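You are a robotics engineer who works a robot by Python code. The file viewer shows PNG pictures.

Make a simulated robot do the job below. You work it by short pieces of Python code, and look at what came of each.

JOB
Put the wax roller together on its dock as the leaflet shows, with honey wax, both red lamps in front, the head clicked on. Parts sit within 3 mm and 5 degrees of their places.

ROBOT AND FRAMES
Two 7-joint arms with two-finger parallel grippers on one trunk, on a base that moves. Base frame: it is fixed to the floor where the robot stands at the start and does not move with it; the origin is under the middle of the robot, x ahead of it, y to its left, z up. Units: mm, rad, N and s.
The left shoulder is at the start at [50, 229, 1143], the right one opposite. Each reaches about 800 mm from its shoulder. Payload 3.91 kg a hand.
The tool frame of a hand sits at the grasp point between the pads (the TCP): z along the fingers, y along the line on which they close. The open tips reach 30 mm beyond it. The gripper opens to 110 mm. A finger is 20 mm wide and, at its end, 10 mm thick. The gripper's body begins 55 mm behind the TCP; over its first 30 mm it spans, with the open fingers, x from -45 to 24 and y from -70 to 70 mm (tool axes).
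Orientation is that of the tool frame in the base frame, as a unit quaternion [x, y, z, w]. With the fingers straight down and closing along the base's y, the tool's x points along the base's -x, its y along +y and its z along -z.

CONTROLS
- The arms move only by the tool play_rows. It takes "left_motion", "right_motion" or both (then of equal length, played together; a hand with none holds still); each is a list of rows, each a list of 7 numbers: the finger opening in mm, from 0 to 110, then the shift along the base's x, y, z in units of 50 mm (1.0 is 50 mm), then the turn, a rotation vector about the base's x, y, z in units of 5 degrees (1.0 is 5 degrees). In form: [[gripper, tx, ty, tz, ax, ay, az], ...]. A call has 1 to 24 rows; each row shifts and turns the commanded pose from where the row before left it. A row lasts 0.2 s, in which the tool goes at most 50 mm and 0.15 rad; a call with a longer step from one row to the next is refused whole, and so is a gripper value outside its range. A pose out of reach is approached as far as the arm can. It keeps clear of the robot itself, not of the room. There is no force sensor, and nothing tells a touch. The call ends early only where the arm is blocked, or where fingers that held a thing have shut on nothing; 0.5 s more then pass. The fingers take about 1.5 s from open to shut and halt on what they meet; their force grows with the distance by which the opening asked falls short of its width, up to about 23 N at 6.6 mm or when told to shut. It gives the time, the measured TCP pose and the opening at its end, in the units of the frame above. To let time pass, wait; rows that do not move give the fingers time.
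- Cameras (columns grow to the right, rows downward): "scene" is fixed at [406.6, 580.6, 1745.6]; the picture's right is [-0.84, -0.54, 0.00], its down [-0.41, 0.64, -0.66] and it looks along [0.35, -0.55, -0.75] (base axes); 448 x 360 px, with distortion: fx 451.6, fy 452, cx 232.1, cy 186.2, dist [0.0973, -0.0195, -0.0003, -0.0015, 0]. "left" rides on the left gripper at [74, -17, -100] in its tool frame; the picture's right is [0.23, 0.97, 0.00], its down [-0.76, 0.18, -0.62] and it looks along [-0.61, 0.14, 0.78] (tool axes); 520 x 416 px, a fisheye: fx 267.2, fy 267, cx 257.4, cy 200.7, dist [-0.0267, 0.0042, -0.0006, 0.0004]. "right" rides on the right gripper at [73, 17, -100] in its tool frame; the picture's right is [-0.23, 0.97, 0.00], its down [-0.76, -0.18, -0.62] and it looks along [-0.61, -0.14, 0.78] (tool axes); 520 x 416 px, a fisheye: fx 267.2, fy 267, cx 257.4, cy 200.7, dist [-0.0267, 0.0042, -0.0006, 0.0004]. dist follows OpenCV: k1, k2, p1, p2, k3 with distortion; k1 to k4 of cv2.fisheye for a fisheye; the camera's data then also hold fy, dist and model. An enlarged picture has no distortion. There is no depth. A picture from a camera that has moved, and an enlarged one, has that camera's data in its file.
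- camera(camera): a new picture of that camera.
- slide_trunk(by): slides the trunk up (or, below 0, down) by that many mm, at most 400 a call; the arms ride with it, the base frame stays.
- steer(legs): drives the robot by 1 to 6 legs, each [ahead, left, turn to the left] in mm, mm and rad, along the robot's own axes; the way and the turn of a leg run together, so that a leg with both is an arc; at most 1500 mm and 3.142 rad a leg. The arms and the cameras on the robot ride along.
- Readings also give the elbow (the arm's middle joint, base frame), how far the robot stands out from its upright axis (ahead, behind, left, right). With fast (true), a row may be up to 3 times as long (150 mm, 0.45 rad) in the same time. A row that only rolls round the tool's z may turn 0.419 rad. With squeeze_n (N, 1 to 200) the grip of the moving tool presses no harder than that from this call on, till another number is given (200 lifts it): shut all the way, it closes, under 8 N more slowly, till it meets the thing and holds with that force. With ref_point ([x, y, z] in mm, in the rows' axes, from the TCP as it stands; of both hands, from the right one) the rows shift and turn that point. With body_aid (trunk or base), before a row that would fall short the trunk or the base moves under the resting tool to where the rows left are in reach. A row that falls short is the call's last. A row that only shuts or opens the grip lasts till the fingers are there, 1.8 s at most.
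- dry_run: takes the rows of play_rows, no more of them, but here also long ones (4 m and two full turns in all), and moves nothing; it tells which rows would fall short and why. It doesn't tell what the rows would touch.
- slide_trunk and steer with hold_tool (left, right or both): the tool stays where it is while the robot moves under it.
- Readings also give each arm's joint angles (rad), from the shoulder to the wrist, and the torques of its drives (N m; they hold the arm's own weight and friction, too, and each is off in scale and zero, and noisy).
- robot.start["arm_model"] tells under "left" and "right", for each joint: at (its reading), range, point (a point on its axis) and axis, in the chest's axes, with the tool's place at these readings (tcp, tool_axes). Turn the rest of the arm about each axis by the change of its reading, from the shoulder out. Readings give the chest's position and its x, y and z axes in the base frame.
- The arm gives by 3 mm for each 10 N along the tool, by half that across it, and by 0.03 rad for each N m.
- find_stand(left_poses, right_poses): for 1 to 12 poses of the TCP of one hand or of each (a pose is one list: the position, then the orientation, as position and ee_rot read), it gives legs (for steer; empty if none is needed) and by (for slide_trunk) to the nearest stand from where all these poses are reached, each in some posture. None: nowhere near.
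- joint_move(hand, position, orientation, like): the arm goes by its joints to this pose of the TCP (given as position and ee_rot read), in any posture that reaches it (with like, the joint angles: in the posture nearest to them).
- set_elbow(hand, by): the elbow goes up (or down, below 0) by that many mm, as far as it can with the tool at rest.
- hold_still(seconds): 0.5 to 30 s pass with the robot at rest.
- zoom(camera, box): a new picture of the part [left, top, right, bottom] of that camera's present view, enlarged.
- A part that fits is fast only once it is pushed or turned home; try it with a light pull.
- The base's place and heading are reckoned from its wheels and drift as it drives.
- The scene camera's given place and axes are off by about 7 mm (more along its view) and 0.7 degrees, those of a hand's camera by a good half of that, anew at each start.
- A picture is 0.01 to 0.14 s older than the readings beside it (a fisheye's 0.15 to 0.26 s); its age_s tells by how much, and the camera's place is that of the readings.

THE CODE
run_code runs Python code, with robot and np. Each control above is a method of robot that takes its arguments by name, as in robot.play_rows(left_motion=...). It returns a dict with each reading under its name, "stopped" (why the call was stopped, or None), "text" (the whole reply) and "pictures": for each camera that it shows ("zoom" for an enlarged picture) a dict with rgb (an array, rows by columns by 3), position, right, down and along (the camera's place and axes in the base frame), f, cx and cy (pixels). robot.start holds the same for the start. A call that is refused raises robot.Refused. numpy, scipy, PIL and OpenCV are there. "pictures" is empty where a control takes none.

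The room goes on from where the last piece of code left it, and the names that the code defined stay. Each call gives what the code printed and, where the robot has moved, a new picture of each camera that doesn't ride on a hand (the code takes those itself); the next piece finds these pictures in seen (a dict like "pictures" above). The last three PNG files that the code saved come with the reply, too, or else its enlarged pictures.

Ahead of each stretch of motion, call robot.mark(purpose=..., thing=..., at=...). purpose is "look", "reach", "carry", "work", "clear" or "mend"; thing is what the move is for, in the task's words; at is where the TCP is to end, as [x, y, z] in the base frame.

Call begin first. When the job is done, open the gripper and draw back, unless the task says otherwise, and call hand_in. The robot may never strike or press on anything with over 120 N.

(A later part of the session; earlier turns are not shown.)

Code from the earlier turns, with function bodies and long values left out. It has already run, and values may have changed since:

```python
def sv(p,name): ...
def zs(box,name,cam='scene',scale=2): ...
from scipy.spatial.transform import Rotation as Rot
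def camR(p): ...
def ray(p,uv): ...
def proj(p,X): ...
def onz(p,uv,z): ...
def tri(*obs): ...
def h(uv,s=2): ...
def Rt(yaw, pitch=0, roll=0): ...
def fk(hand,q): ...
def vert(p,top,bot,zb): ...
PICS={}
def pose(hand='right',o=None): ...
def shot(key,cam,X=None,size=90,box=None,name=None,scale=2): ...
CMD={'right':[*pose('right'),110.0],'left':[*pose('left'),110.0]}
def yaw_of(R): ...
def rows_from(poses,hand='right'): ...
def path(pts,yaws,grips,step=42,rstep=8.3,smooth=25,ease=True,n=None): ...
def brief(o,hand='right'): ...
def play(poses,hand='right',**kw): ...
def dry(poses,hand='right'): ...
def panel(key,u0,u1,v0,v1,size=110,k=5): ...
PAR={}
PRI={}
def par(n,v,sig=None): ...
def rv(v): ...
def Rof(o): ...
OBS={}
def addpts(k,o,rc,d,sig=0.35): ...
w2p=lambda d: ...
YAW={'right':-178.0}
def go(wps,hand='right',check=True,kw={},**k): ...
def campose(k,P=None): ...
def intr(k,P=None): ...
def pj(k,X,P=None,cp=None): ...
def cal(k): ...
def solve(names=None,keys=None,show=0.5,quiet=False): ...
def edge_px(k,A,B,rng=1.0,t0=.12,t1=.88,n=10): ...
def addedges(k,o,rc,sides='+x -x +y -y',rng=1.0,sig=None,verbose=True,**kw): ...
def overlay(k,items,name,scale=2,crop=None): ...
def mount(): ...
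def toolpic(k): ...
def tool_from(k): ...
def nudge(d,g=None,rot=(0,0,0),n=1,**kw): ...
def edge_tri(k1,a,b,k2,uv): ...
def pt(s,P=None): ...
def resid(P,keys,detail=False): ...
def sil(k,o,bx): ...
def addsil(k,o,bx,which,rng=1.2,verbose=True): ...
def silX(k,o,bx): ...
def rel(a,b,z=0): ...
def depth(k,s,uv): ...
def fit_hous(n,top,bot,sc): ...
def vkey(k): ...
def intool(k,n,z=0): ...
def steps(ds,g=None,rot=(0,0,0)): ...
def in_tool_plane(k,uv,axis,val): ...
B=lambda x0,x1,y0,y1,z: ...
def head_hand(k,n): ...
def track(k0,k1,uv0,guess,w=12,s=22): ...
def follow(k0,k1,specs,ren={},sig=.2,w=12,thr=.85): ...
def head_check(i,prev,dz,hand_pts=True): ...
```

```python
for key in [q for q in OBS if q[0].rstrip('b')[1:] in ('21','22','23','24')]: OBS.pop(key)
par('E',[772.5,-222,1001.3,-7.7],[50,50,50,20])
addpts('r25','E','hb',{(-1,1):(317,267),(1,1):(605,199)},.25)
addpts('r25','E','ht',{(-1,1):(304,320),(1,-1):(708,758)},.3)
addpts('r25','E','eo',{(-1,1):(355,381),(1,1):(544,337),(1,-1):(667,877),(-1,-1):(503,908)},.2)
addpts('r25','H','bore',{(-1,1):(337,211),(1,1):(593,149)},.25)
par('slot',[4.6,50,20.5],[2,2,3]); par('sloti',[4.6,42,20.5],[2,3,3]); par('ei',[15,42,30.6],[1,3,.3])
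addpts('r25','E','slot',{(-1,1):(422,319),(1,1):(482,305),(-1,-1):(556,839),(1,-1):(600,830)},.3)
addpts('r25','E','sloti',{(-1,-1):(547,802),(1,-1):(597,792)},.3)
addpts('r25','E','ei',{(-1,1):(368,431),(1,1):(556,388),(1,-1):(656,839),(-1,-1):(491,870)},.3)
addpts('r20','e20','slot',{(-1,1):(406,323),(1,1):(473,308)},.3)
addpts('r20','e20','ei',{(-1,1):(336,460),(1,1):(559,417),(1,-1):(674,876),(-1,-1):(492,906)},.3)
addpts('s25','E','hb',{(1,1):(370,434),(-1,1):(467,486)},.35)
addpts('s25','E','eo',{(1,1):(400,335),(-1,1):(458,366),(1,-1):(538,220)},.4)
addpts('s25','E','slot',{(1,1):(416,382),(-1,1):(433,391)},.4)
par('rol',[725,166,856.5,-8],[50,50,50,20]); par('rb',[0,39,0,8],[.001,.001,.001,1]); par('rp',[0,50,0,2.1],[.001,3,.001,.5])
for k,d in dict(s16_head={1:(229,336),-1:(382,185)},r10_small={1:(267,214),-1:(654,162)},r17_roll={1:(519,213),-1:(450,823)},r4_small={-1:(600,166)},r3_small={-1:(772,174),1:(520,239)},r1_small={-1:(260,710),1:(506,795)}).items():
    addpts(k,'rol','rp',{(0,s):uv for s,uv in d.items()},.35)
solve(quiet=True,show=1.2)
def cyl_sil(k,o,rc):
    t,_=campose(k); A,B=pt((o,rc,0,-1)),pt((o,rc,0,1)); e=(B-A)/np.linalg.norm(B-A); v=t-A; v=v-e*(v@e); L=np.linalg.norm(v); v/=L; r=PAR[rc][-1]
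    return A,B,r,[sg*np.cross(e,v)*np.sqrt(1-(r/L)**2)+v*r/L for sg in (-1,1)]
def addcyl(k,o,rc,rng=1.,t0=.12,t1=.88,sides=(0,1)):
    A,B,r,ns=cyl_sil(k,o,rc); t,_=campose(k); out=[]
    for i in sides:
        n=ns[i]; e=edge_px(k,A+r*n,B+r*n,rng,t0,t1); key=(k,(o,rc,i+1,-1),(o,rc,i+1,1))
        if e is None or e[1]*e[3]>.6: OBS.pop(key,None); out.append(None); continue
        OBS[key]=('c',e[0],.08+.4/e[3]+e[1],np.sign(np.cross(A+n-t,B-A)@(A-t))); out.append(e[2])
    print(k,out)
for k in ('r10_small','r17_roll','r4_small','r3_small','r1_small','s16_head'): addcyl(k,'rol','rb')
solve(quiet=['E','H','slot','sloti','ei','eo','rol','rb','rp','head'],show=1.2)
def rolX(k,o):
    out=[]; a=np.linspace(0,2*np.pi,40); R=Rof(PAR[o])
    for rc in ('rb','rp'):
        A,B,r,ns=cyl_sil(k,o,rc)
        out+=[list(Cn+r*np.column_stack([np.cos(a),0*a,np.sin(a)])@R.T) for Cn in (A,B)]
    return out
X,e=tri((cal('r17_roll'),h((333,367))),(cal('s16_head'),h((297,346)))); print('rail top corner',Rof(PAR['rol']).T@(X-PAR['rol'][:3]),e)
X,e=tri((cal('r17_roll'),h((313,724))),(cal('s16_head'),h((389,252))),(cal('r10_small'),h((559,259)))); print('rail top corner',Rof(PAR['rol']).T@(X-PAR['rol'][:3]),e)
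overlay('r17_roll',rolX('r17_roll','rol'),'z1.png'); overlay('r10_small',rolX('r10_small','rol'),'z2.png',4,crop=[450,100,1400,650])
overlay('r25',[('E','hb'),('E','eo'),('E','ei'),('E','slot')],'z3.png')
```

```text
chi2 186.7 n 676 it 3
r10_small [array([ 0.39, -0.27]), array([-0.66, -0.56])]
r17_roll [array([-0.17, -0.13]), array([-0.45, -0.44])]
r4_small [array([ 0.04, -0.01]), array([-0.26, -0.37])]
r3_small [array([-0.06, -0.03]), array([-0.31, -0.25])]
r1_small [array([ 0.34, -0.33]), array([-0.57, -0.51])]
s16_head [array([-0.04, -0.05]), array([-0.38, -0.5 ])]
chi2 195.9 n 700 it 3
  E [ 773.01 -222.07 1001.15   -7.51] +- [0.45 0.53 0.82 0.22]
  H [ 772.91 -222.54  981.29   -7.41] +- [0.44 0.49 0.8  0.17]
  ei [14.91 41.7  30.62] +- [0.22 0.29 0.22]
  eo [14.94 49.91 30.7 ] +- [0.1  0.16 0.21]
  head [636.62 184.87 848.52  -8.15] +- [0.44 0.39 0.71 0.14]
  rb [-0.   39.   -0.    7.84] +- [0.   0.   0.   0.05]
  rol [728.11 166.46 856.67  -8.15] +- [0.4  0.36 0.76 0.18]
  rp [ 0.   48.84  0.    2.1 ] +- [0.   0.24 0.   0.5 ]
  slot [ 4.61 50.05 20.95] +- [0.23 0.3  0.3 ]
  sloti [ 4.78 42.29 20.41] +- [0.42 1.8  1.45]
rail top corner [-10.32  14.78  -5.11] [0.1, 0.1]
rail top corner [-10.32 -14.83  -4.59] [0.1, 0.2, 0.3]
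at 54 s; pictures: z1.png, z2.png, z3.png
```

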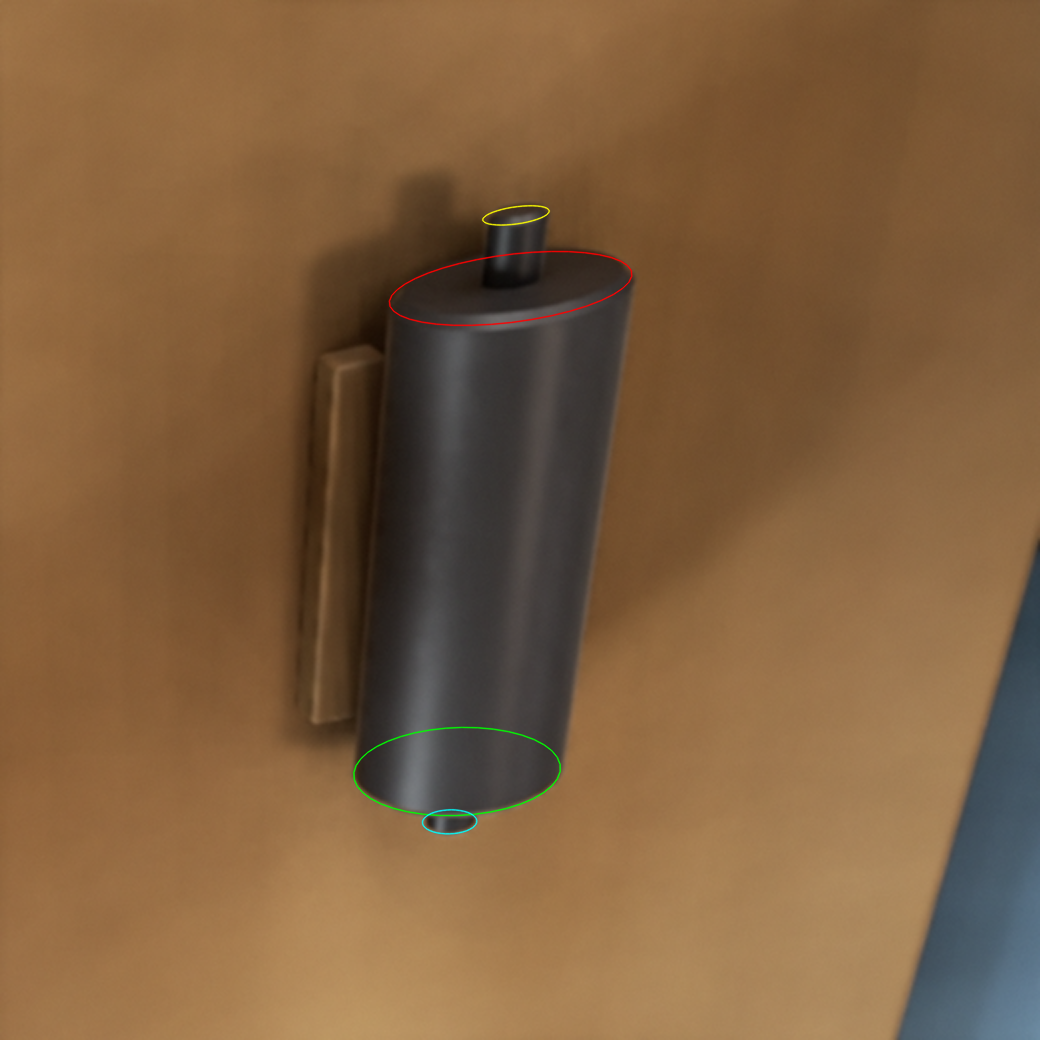

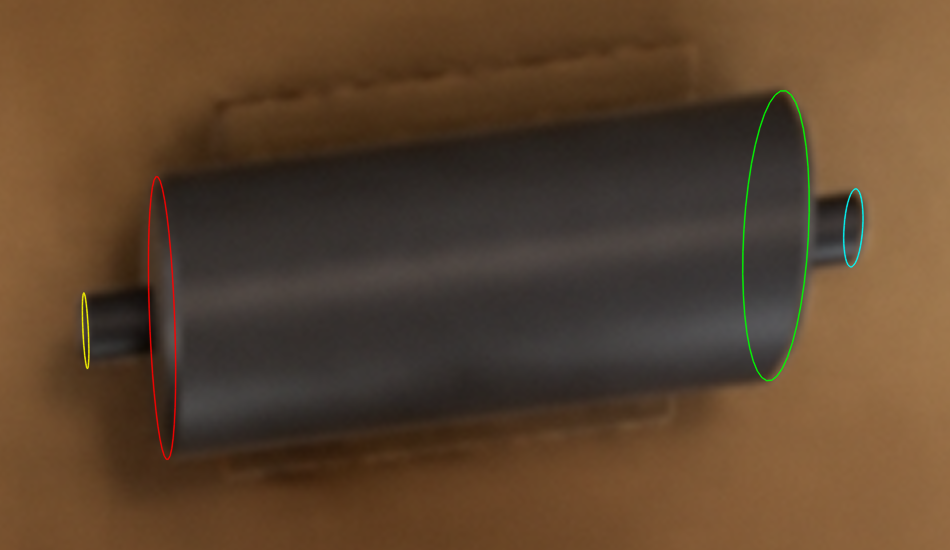

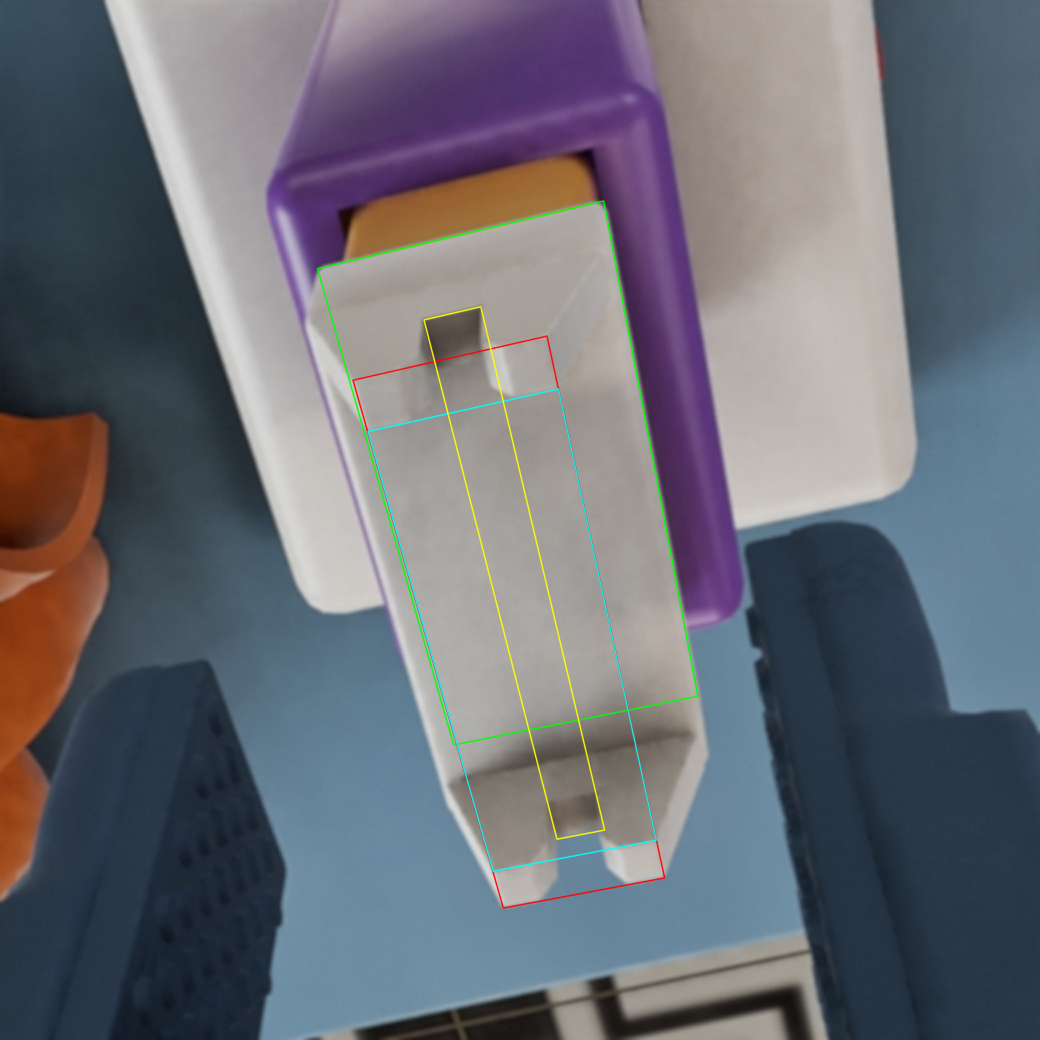

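```python
YAW['right']=yaw_of(CMD['right'][1])
rx,ry,rz,ryaw=PAR['rol']; RY=ryaw-90
W=[([715,-30,1075],RY,32),([rx+.5,ry+3,975],RY,28),([rx+.5,ry+3,905],RY,28)]
go(W,check='only')
robot.mark(purpose='reach',thing='black roller',at=[float(rx),float(ry),883])
go(W)
shot('r26','right',X=[rx,ry,rz],size=120)
overlay('r26',rolX('r26','rol'),'z1.png')
```

```text
13 rows
every row is in reach
13 rows
t 57.4 pos [728.9 170.4 903.1] err [ 0.29  0.94 -1.9 ] roterr(deg) [-0.25 -0.06  0.29] open 29.7 stop None
   q [1.384, 0.808, -1.745, 1.616, -1.723, 1.272, -0.157] tau [7.85, 2.47, 5.98, 0.87, -0.29, -0.12, 0.17] elbow [625.6, -95.4, 1185.2] chest [193.6, 187.4, 1231.1]
at 57 s; pictures: scene, z1.png
```

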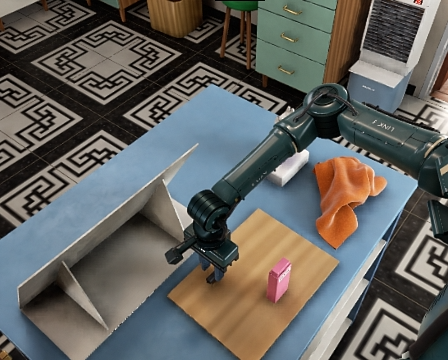

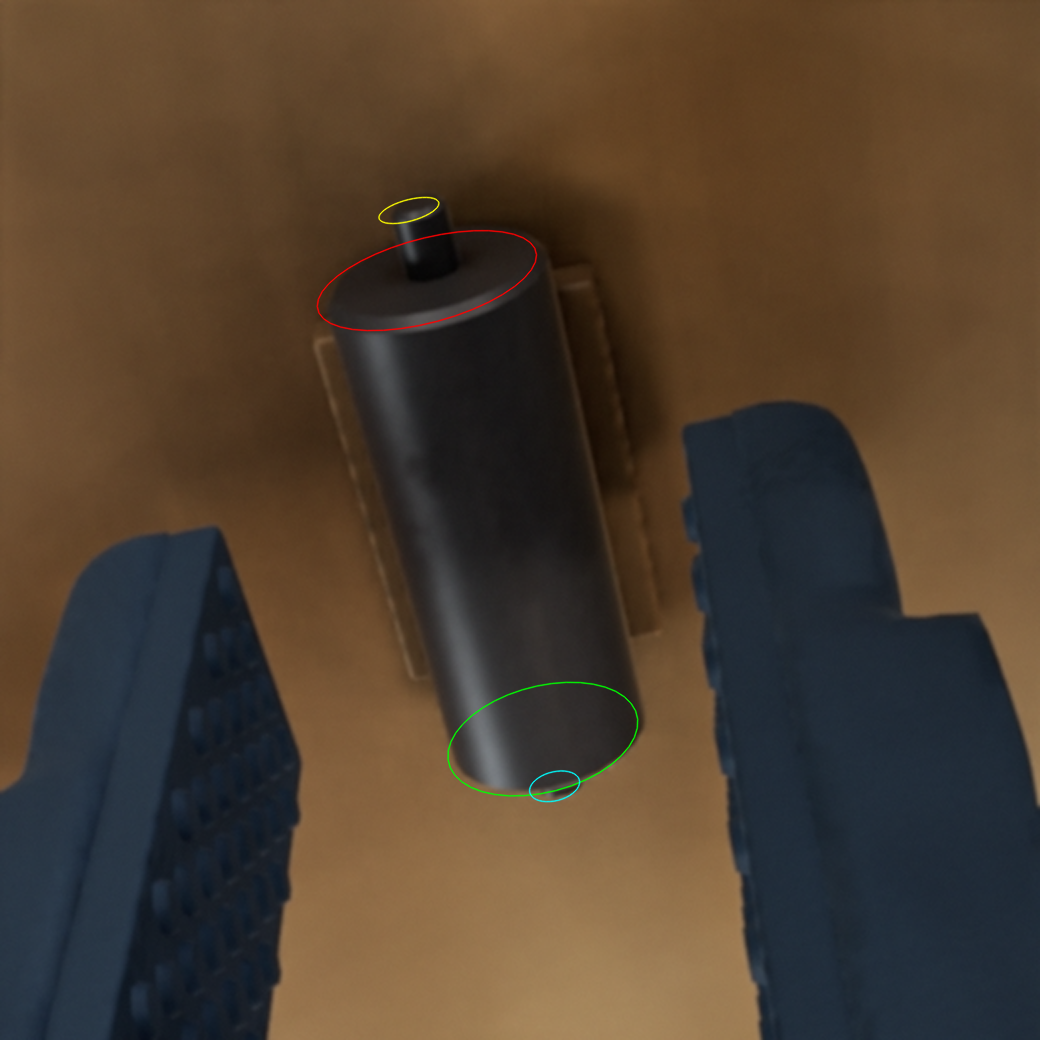

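```python
PRI['rb'][0][1]=38.2; PAR['rb'][1]=38.2; PRI['rp'][0][3]=1.9; PAR['rp'][3]=1.9
par('rail',[21,29.6,-4.9],[2,2,1])
addpts('r17_roll','rol','rail',{(-1,1):(333,367),(-1,-1):(313,724)},.3); addpts('s16_head','rol','rail',{(-1,1):(297,346),(-1,-1):(389,252)},.4); addpts('r10_small','rol','rail',{(-1,-1):(559,259)},.4)
addpts('r26','rol','rail',{(-1,1):(316,343),(-1,-1):(412,679)},.25)
addpts('r26','rol','rp',{(0,1):(417,209),(0,-1):(558,783)},.25)
shot('s26','scene',X=[728,166,875],size=62)
solve(quiet=True,show=1.2); addcyl('r26','rol','rb',.6); solve(quiet=['rol','rail',PICS['r26']['vk']],show=1.2)
d=intool('r26','rol')
dy=PAR['rol'][3]-90-yaw_of(Rot.from_matrix(tool_from('r26')[1])); print(dy); RY+=dy
c=CMD['right'][0]; T=c+d+[0,0,26.2]
go([([T[0],T[1],c[2]-9],RY,25),(T,RY,24)],step=10,smooth=3)
shot('r27','right',box=[195,105,315,225])
overlay('r27',rolX('r27','rol'),'z1.png')
shot('s27','scene',X=[728,166,875],size=62,name='z2.png')
```

```text
chi2 198.3 n 718 it 3
r26 [array([0.27, 0.19]), array([0.34, 0.37])]
chi2 201.3 n 722 it 3
  rail [20.79 29.69 -4.68] +- [0.26 0.26 0.3 ]
  rol [728.2  166.45 856.66  -8.18] +- [0.38 0.35 0.74 0.16]
  v_right_728.9_170.4_903.1 [-0.54  0.18  0.16 -0.01  0.04  0.01] +- [0.53 0.6  0.73 0.15 0.16 0.15]
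tool [728.23 169.68 903.97] yaw -97.86 tool z [  0.12  -0.26 -57.3 ] | rol minus tool [ -0.03  -3.23 -47.31] in tool [-3.    0.28 47.33]
-0.3136251304874662
4 rows
t 58.6 pos [728.3 166.4 883.1] err [-0.28  0.17 -0.79] roterr(deg) [0.01 0.16 0.12] open 25.6 stop None
   q [1.344, 0.806, -1.754, 1.595, -1.744, 1.23, -0.159] tau [7.65, 2.73, 5.75, 0.94, -0.28, -0.14, 0.18] elbow [623.7, -95.4, 1177.5] chest [193.7, 187.3, 1231.1]
at 59 s; pictures: scene, z1.png, z2.png
```

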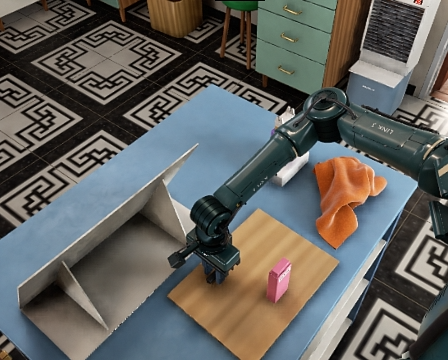

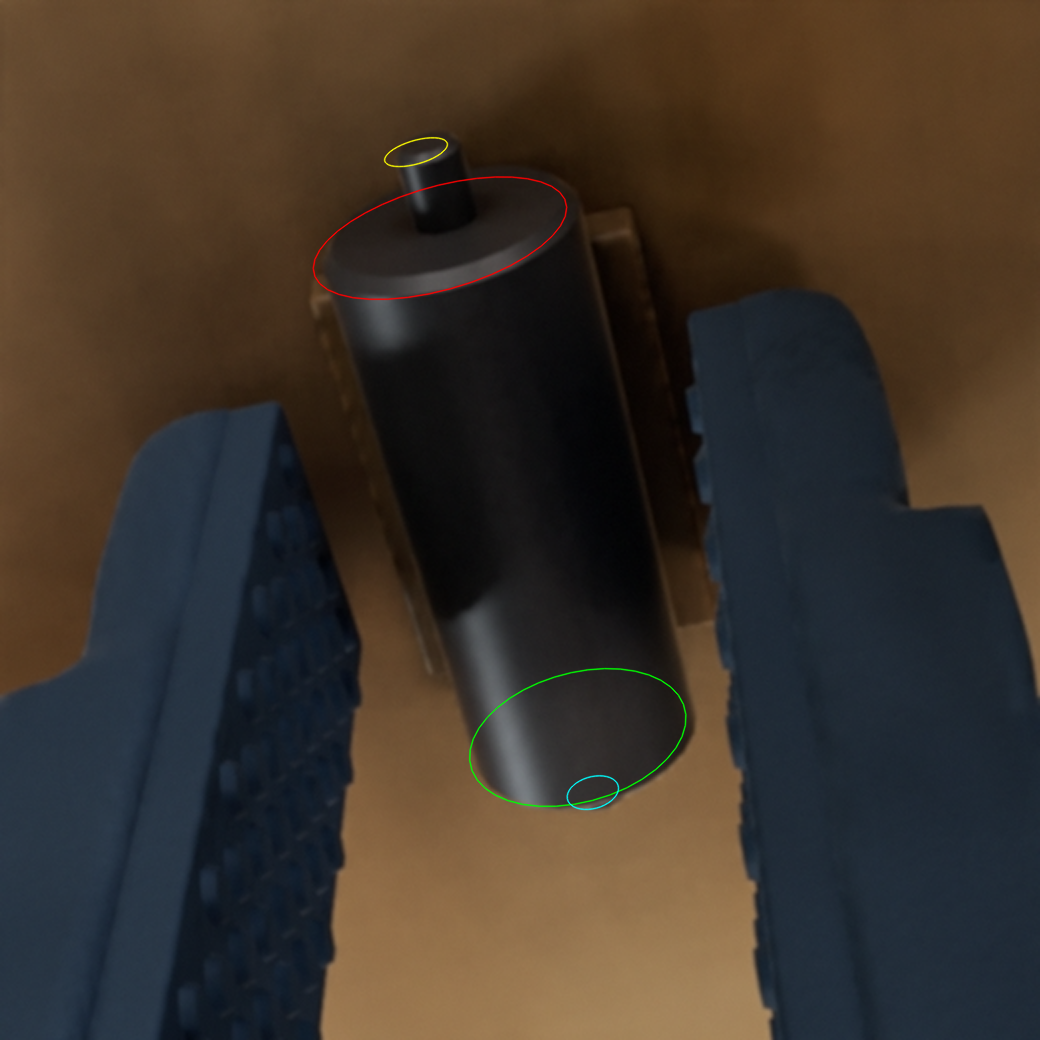

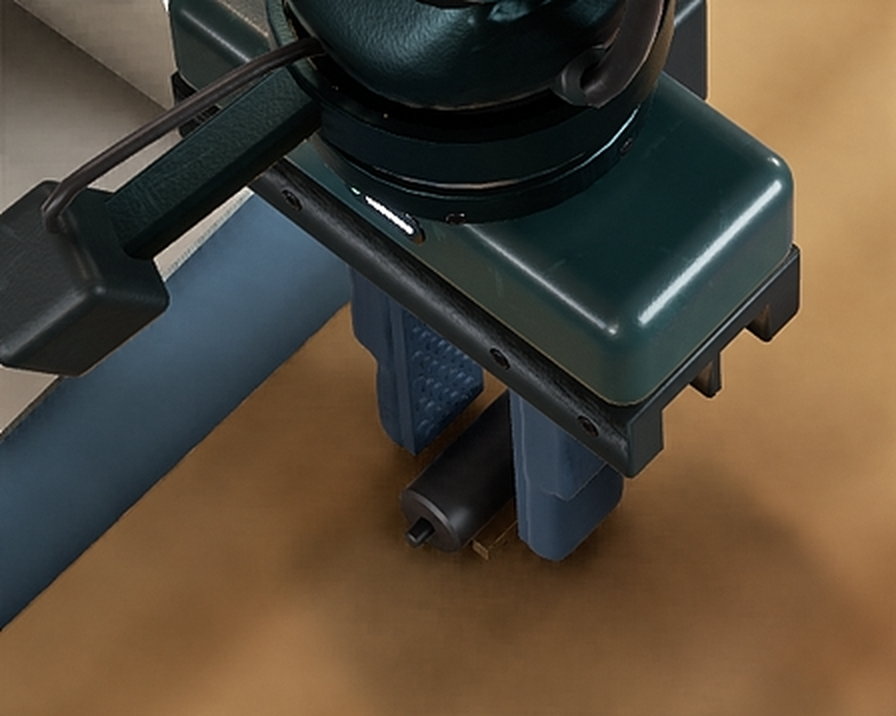

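```python
addpts('r27','rol','rail',{(-1,1):(312,305),(-1,-1):(430,675)},.3); addpts('r27','rol','rp',{(0,1):(429,147)},.25)
solve(quiet=True,show=1.2); addcyl('r27','rol','rb',.6); solve(quiet=[PICS['r27']['vk']],show=1.2)
d=intool('r27','rol'); t,Rm=tool_from('r27')
F=t+Rm@pt(('tip','fing',1,25.6)); print('tip corner predicted',(pj('s27',F)[0]+.5)*2-.5,'seen (415,456); roller pin',(pj('s27',pt(('rol','rp',0,1)))[0]+.5)*2-.5)
X,e=tri((cal('s27'),h((415,456))),(cal('r27'),h((687,315)))); print('tip corner rel roller',Rof(PAR['rol']).T@(X-PAR['rol'][:3]),e)
```

```text
chi2 202.6 n 728 it 3
r27 [array([-0.02,  0.06]), None]
chi2 202.7 n 730 it 3
  v_right_728.3_166.4_883.1 [-0.59  0.11 -0.    0.02  0.03  0.01] +- [0.52 0.59 0.83 0.16 0.16 0.15]
tool [727.59 165.68 883.05] yaw -98.43 tool z [  0.01  -0.08 -57.3 ] | rol minus tool [  0.69   0.77 -26.38] in tool [ 0.9   0.56 26.38]
tip corner predicted [[417.8  455.93]] seen (415,456); roller pin [[412.2 540.8]]
tip corner rel roller [12.76  9.96 -1.6 ] [0.0, 0.0]
at 59 s; pictures: none, as the robot has not moved
```

```python
play(steps([[0.5,0,-0.3]],20)+steps([[0.5,0,-0.3]],0))
shot('r28','right',box=[195,105,315,225],name='z1.png')
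```

```text
t 59.6 pos [727.7 166.  882.4] err [-1.38 -0.23 -1.19] roterr(deg) [0.09 0.07 0.28] open 14.6 stop None
   q [1.344, 0.805, -1.754, 1.59, -1.742, 1.23, -0.164] tau [8.13, 3.07, 5.77, 0.13, -0.34, -0.08, 0.11] elbow [623.7, -95.4, 1177.5] chest [193.6, 187.3, 1231.1]
at 60 s; pictures: scene, z1.png
```

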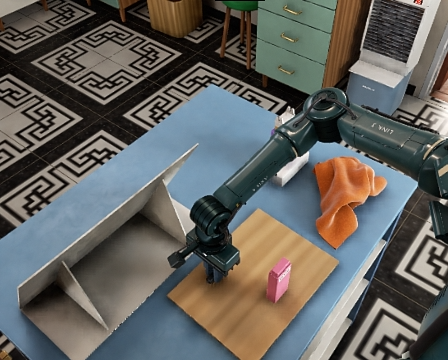

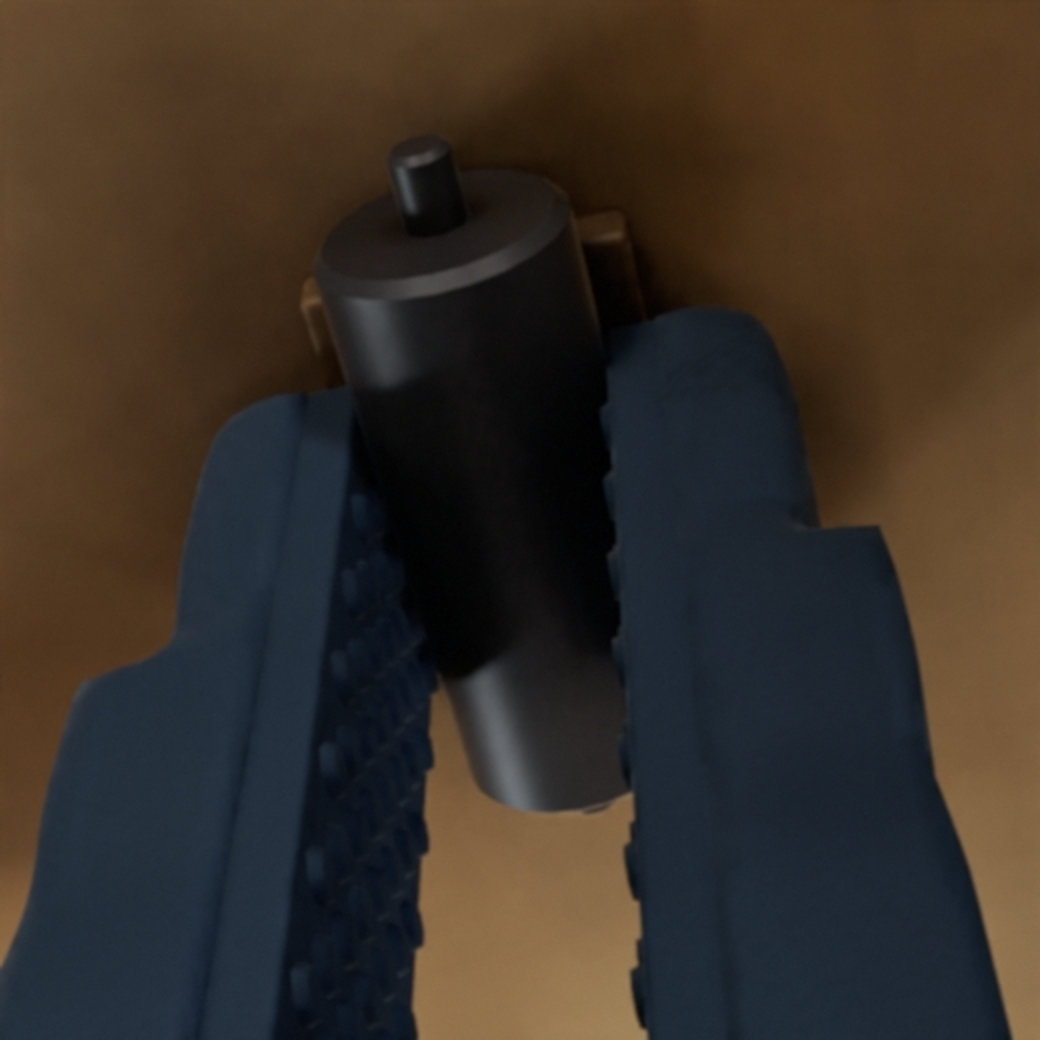

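```python
Ex,Ey,Ez,Eyaw=PAR['E']; DY=-97.5
c=CMD['right'][0]
W=[(c+[0,0,60],RY,0),([720,-20,1090],DY,0),([773.2,-221,1098],DY,0),([773.2,-221,1072],DY,0)]
go(W,check='only')
robot.mark(purpose='carry',thing='black roller into the head',at=[float(Ex),float(Ey),1050])
go(W,smooth=18)
shot('r29','right',box=[195,95,315,225],name='z1.png')
shot('r29b','right',box=[180,30,330,170])
shot('s29','scene',X=[772,-221,1005],size=62,name='z2.png')
```

```text
14 rows
every row is in reach
14 rows
t 62.9 pos [ 771.3 -221.5 1072.9] err [-1.9 -0.5  0.9] roterr(deg) [0.17 0.15 0.37] open 14.6 stop None
   q [1.604, 1.587, -1.508, 1.396, -1.583, 1.665, -1.203] tau [2.76, 1.48, 6.04, -0.34, -0.14, -0.09, 0.09] elbow [477.3, -274.9, 1234.3] chest [193.0, 188.0, 1232.1]
at 63 s; pictures: scene, z1.png, z2.png
```

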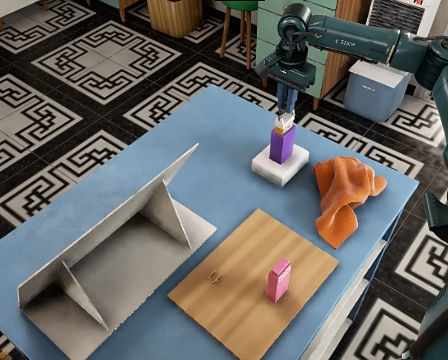

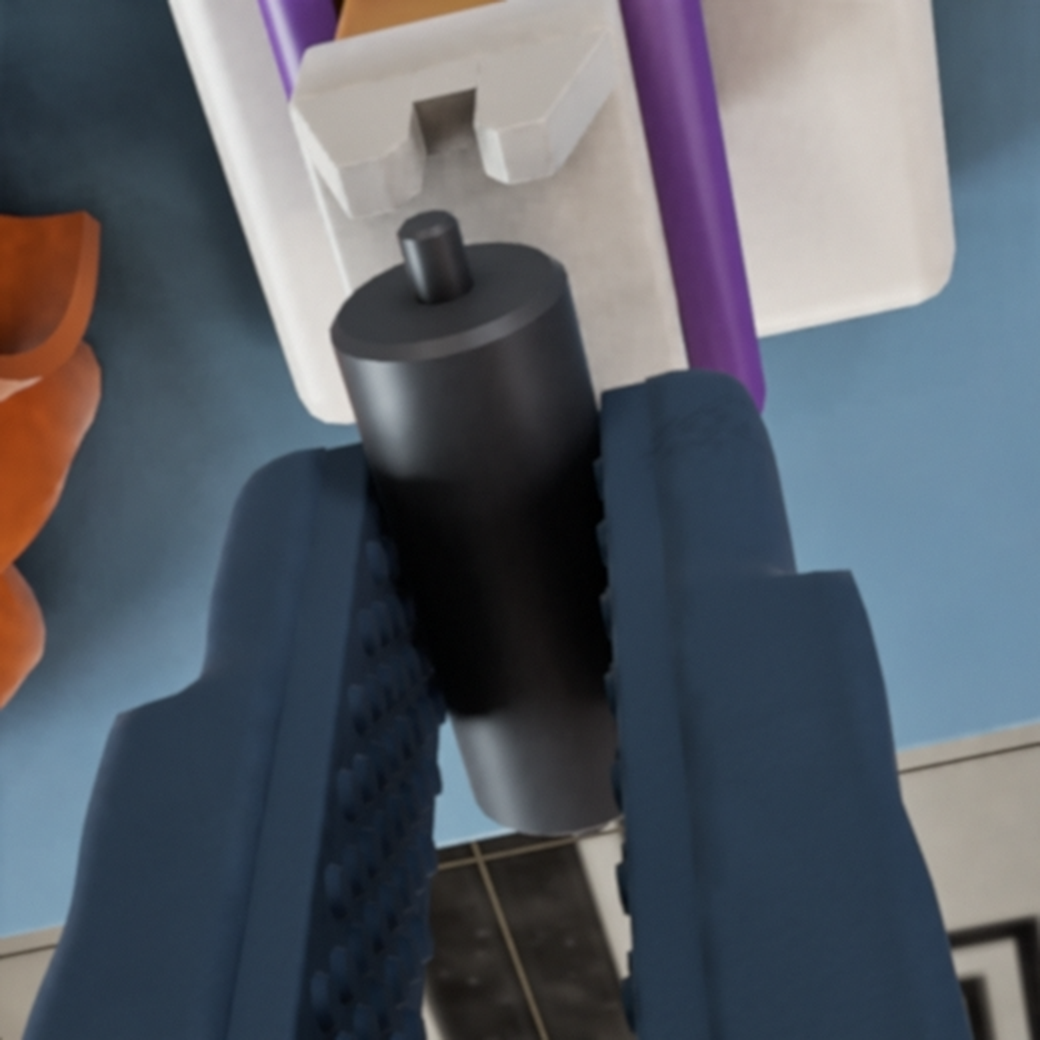

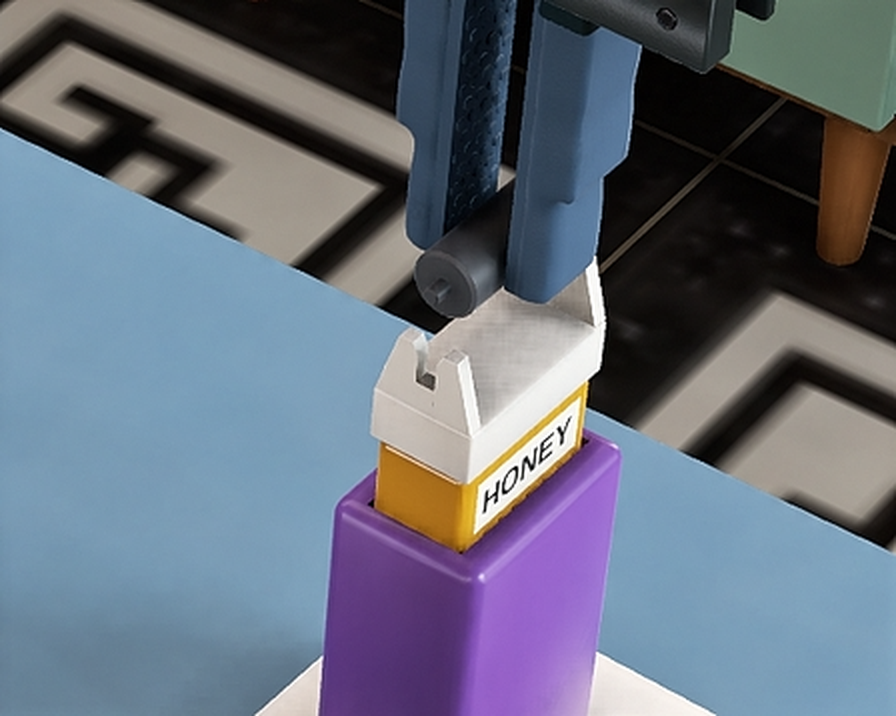

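```python
addpts('r28','rol','rp',{(0,1):(419,151)},.2); addpts('r28','rol','rail',{(-1,1):(303,308)},.3)
addpts('r29','E','slot',{(-1,1):(413,102),(1,1):(476,87)},.2)
addpts('r29','E','eo',{(-1,1):(339,167),(1,1):(543,121)},.25); addpts('r29','E','ei',{(-1,1):(353,220),(1,1):(555,176)},.25)
follow('r25b','r29b',[('dock','pocket',1,1),('dock','pocket',-1,1),('H','bore',1,1),('H','bore',-1,1),('E','slot',1,1),('E','hb',1,1),('E','hb',-1,1)],w=8)
solve(quiet=True,show=1.2); addcyl('r28','rol','rb',.6,.78,.98); solve(quiet=['E'],show=1.2)
t0,R0_=tool_from('r28'); RIN=(R0_.T@(PAR['rol'][:3]-t0),R0_.T@Rof(PAR['rol'])); print('roller in tool',RIN[0])
def rol_from_tool(k,n):
    t,Rm=tool_from(k); X=t+Rm@RIN[0]; ax=(Rm@RIN[1])[:,1]
    par(n,np.r_[X,np.degrees(np.arctan2(-ax[0],ax[1])),np.degrees(ax[2]),0],[.5,.5,.7,.3,.4,.01]); print(n,'rel head',rel(n,'E'),'yaw',PAR[n][3]-PAR['E'][3],'tilt',PAR[n][4])
rol_from_tool('r29','o29')
overlay('r29',rolX('r29','o29')+[('E','eo'),('E','slot')],'z1.png')
overlay('s29',rolX('s29','o29')+[('E','eo'),('E','slot')],'z2.png',10,crop=[1750,1050,2750,2100])
```

```text
r29b [1.0, 0.99, 0.99, 0.97, 0.99, 0.99, 0.98]
chi2 206.9 n 760 it 3
r28 [array([-0.31, -0.28]), array([0.12, 0.11])]
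chi2 209.1 n 764 it 3
  E [ 773.1  -222.01 1001.13   -7.54] +- [0.42 0.49 0.78 0.2 ]
roller in tool [ 1.68  0.19 24.13]
o29 rel head [ 0.18  1.15 47.33] yaw 0.35346904194212225 tilt 0.1510886072943779
at 63 s; pictures: z1.png, z2.png
```

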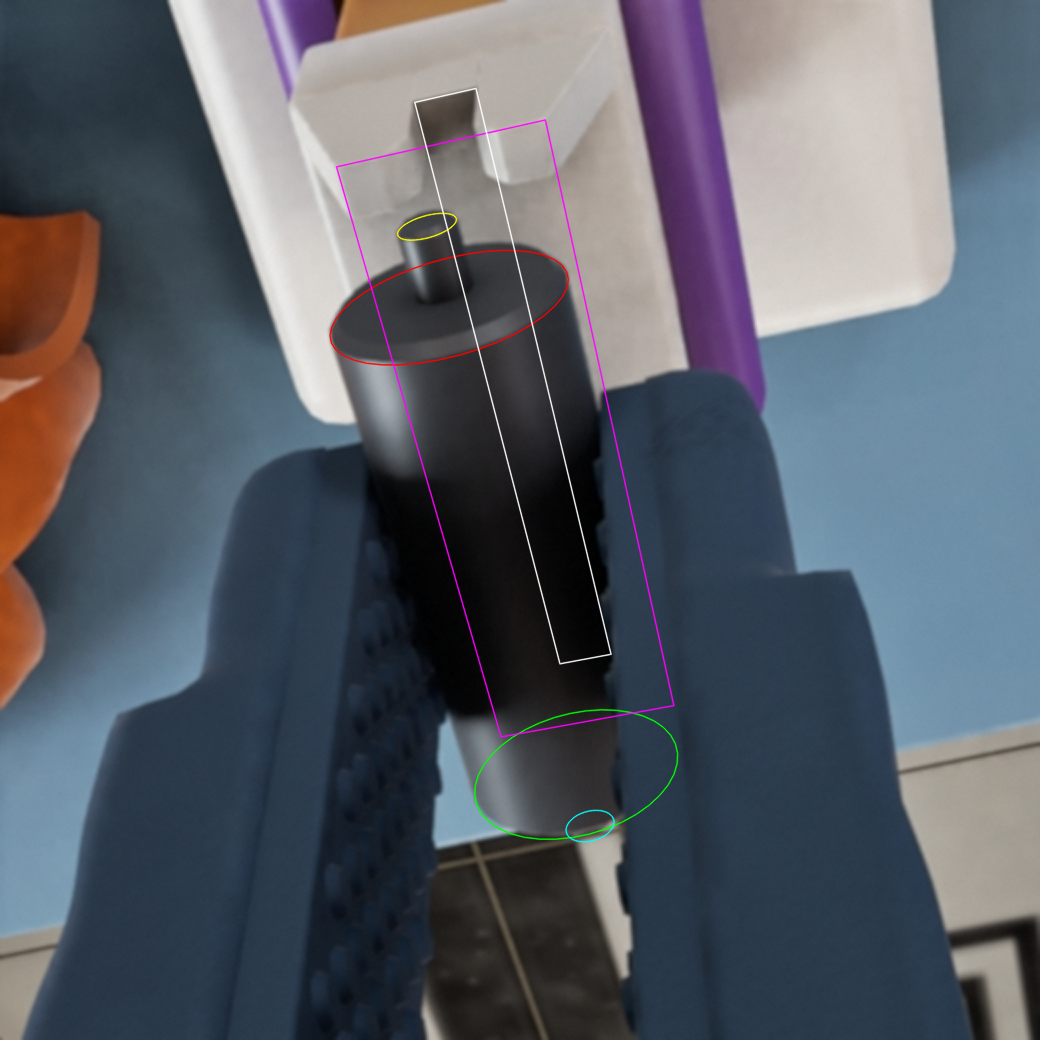

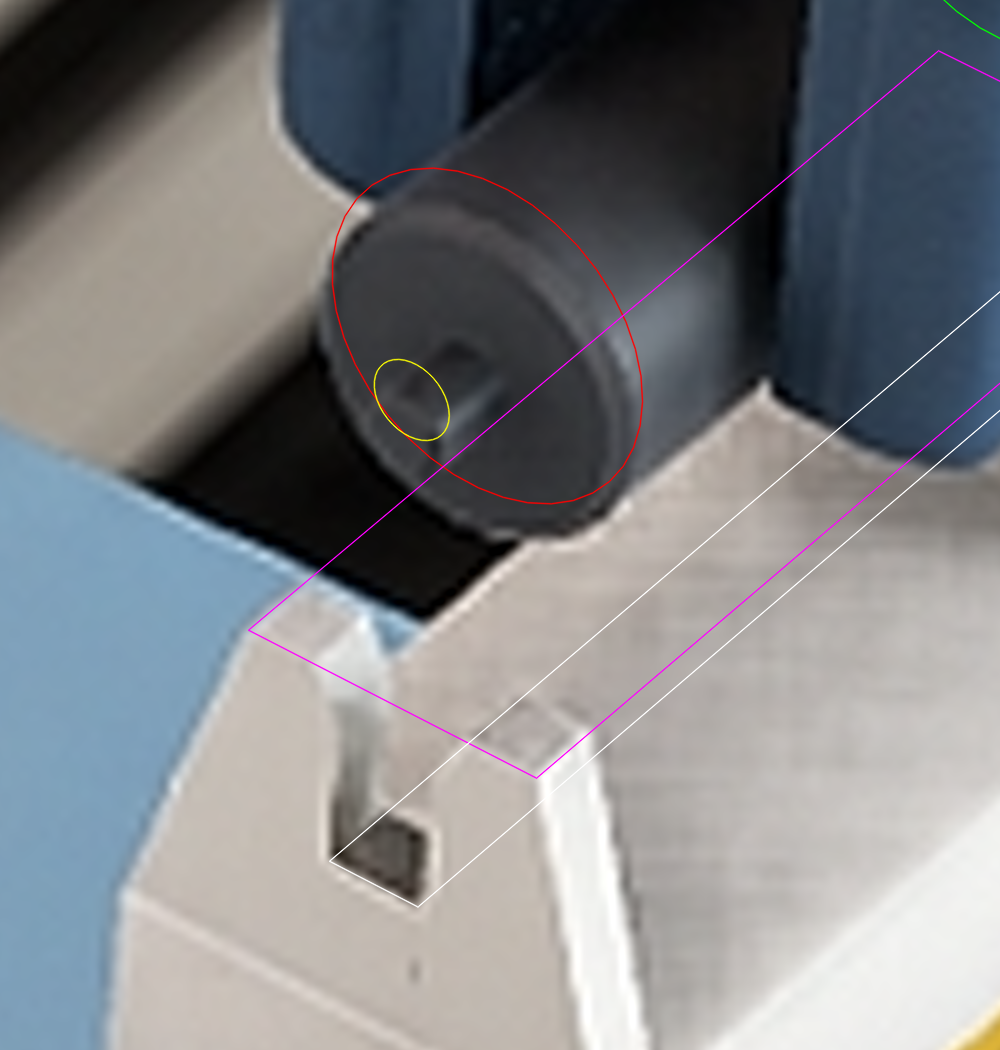

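```python
for key in [q for q in OBS if q[0]=='r28']: OBS.pop(key)
uv=pj('s29',pt(('o29','rb',0,1)))[0][0]+np.array([-10,33])/10
OBS[('s29',('o29','rb',0,1))]=('p',uv,.25)
addpts('r29','o29','rp',{(0,1):(427,225)},.2); addpts('r29','o29','rp',{(0,-1):(589,821)},.3)
PRI['o29'][1][:3]=20
solve(quiet=True,show=1.2); addcyl('r29','o29','rb',.6,.78,.98); solve(quiet=['E','o29',PICS['r29']['vk']],show=1.2)
print(rel('o29','E'),PAR['o29'][3]-PAR['E'][3]); intool('r29','o29')
t0,R0_=tool_from('r29'); RIN=(R0_.T@(PAR['o29'][:3]-t0),R0_.T@Rof(PAR['o29']))
overlay('s29',rolX('s29','o29')+[('E','eo'),('E','slot')],'z2.png',10,crop=[1750,1050,2750,2100])
```

```text
chi2 211.9 n 762 it 3
r29 [array([-0.24, -0.23]), array([-0.15, -0.15])]
chi2 212.9 n 766 it 3
  E [ 773.13 -221.94 1001.21   -7.55] +- [0.42 0.48 0.78 0.2 ]
  o29 [ 773.27 -221.01 1047.11   -7.19    0.06    0.  ] +- [0.42 0.54 0.84 0.25 0.37 0.01]
  v_right_771.3_-221.5_1072.9 [-0.39  0.02  0.03  0.06  0.15 -0.02] +- [0.47 0.5  0.59 0.09 0.09 0.14]
[ 0.02  0.94 45.89] 0.3613773310372439
tool [ 773.07 -222.69 1072.05] yaw -97.28 tool z [ -0.19   0.18 -57.3 ] | o29 minus tool [  0.2    1.68 -24.94] in tool [ 1.62  0.08 24.95]
at 63 s; pictures: z2.png
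```

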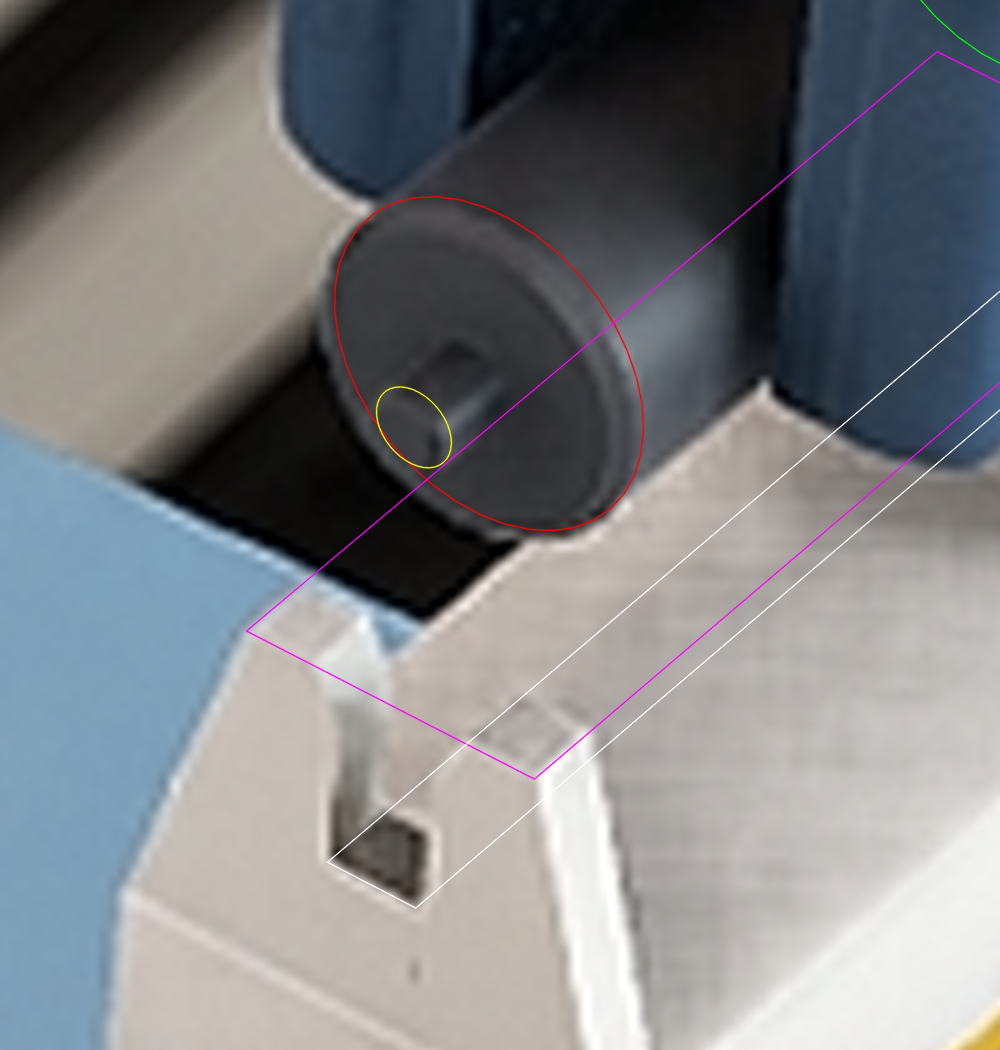

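```python
play(steps([[-.2,-1.1,-z] for z in (4,8,12)],rot=(0,0,-.3)))
def rol_check(i,prev):
    shot('r%d'%i,'right',box=[195,95,315,225]); shot('r%db'%i,'right',box=[180,30,330,170]); shot('s%d'%i,'scene',X=[772,-221,1005],size=62)
    follow('r%db'%prev,'r%db'%i,[('dock','pocket',1,1),('dock','pocket',-1,1),('H','bore',1,1),('H','bore',-1,1),('E','hb',1,1),('E','hb',-1,1)],w=8)
    keys=[k for k in OBS if k[0]=='r%db'%i]; solve([PICS['r%db'%i]['vk']],keys,show=.6)
    rol_from_tool('r%db'%i,'o%d'%i)
    overlay('r%d'%i,[],'z1.png'); overlay('s%d'%i,rolX('s%d'%i,'o%d'%i)[1::2]+[('E','hb')],'z2.png',8,crop=[1350,850,2450,2000])
rol_check(30,29)
```

```text
t 63.9 pos [ 772.9 -222.  1059.1] err [-0.1  0.1 -0.9] roterr(deg) [0.25 0.06 0.1 ] open 14.6 stop None
   q [1.578, 1.59, -1.525, 1.398, -1.576, 1.623, -1.196] tau [2.81, 1.87, 6.1, 0.07, -0.14, -0.07, 0.17] elbow [477.8, -275.5, 1234.9] chest [193.1, 187.9, 1232.1]
r30b [0.99, 0.99, 0.98, 0.99, 0.99, 0.98]
chi2 2.5 n 12 it 2
  v_right_772.9_-222.0_1059.1 [-0.82  0.13  1.16  0.01  0.03 -0.04] +- [0.34 0.38 0.67 0.08 0.08 0.14]
o30 rel head [ 0.63  0.22 32.98] yaw -0.14981898949432093 tilt 0.11610698804674283
at 64 s; pictures: scene, z1.png, z2.png
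```

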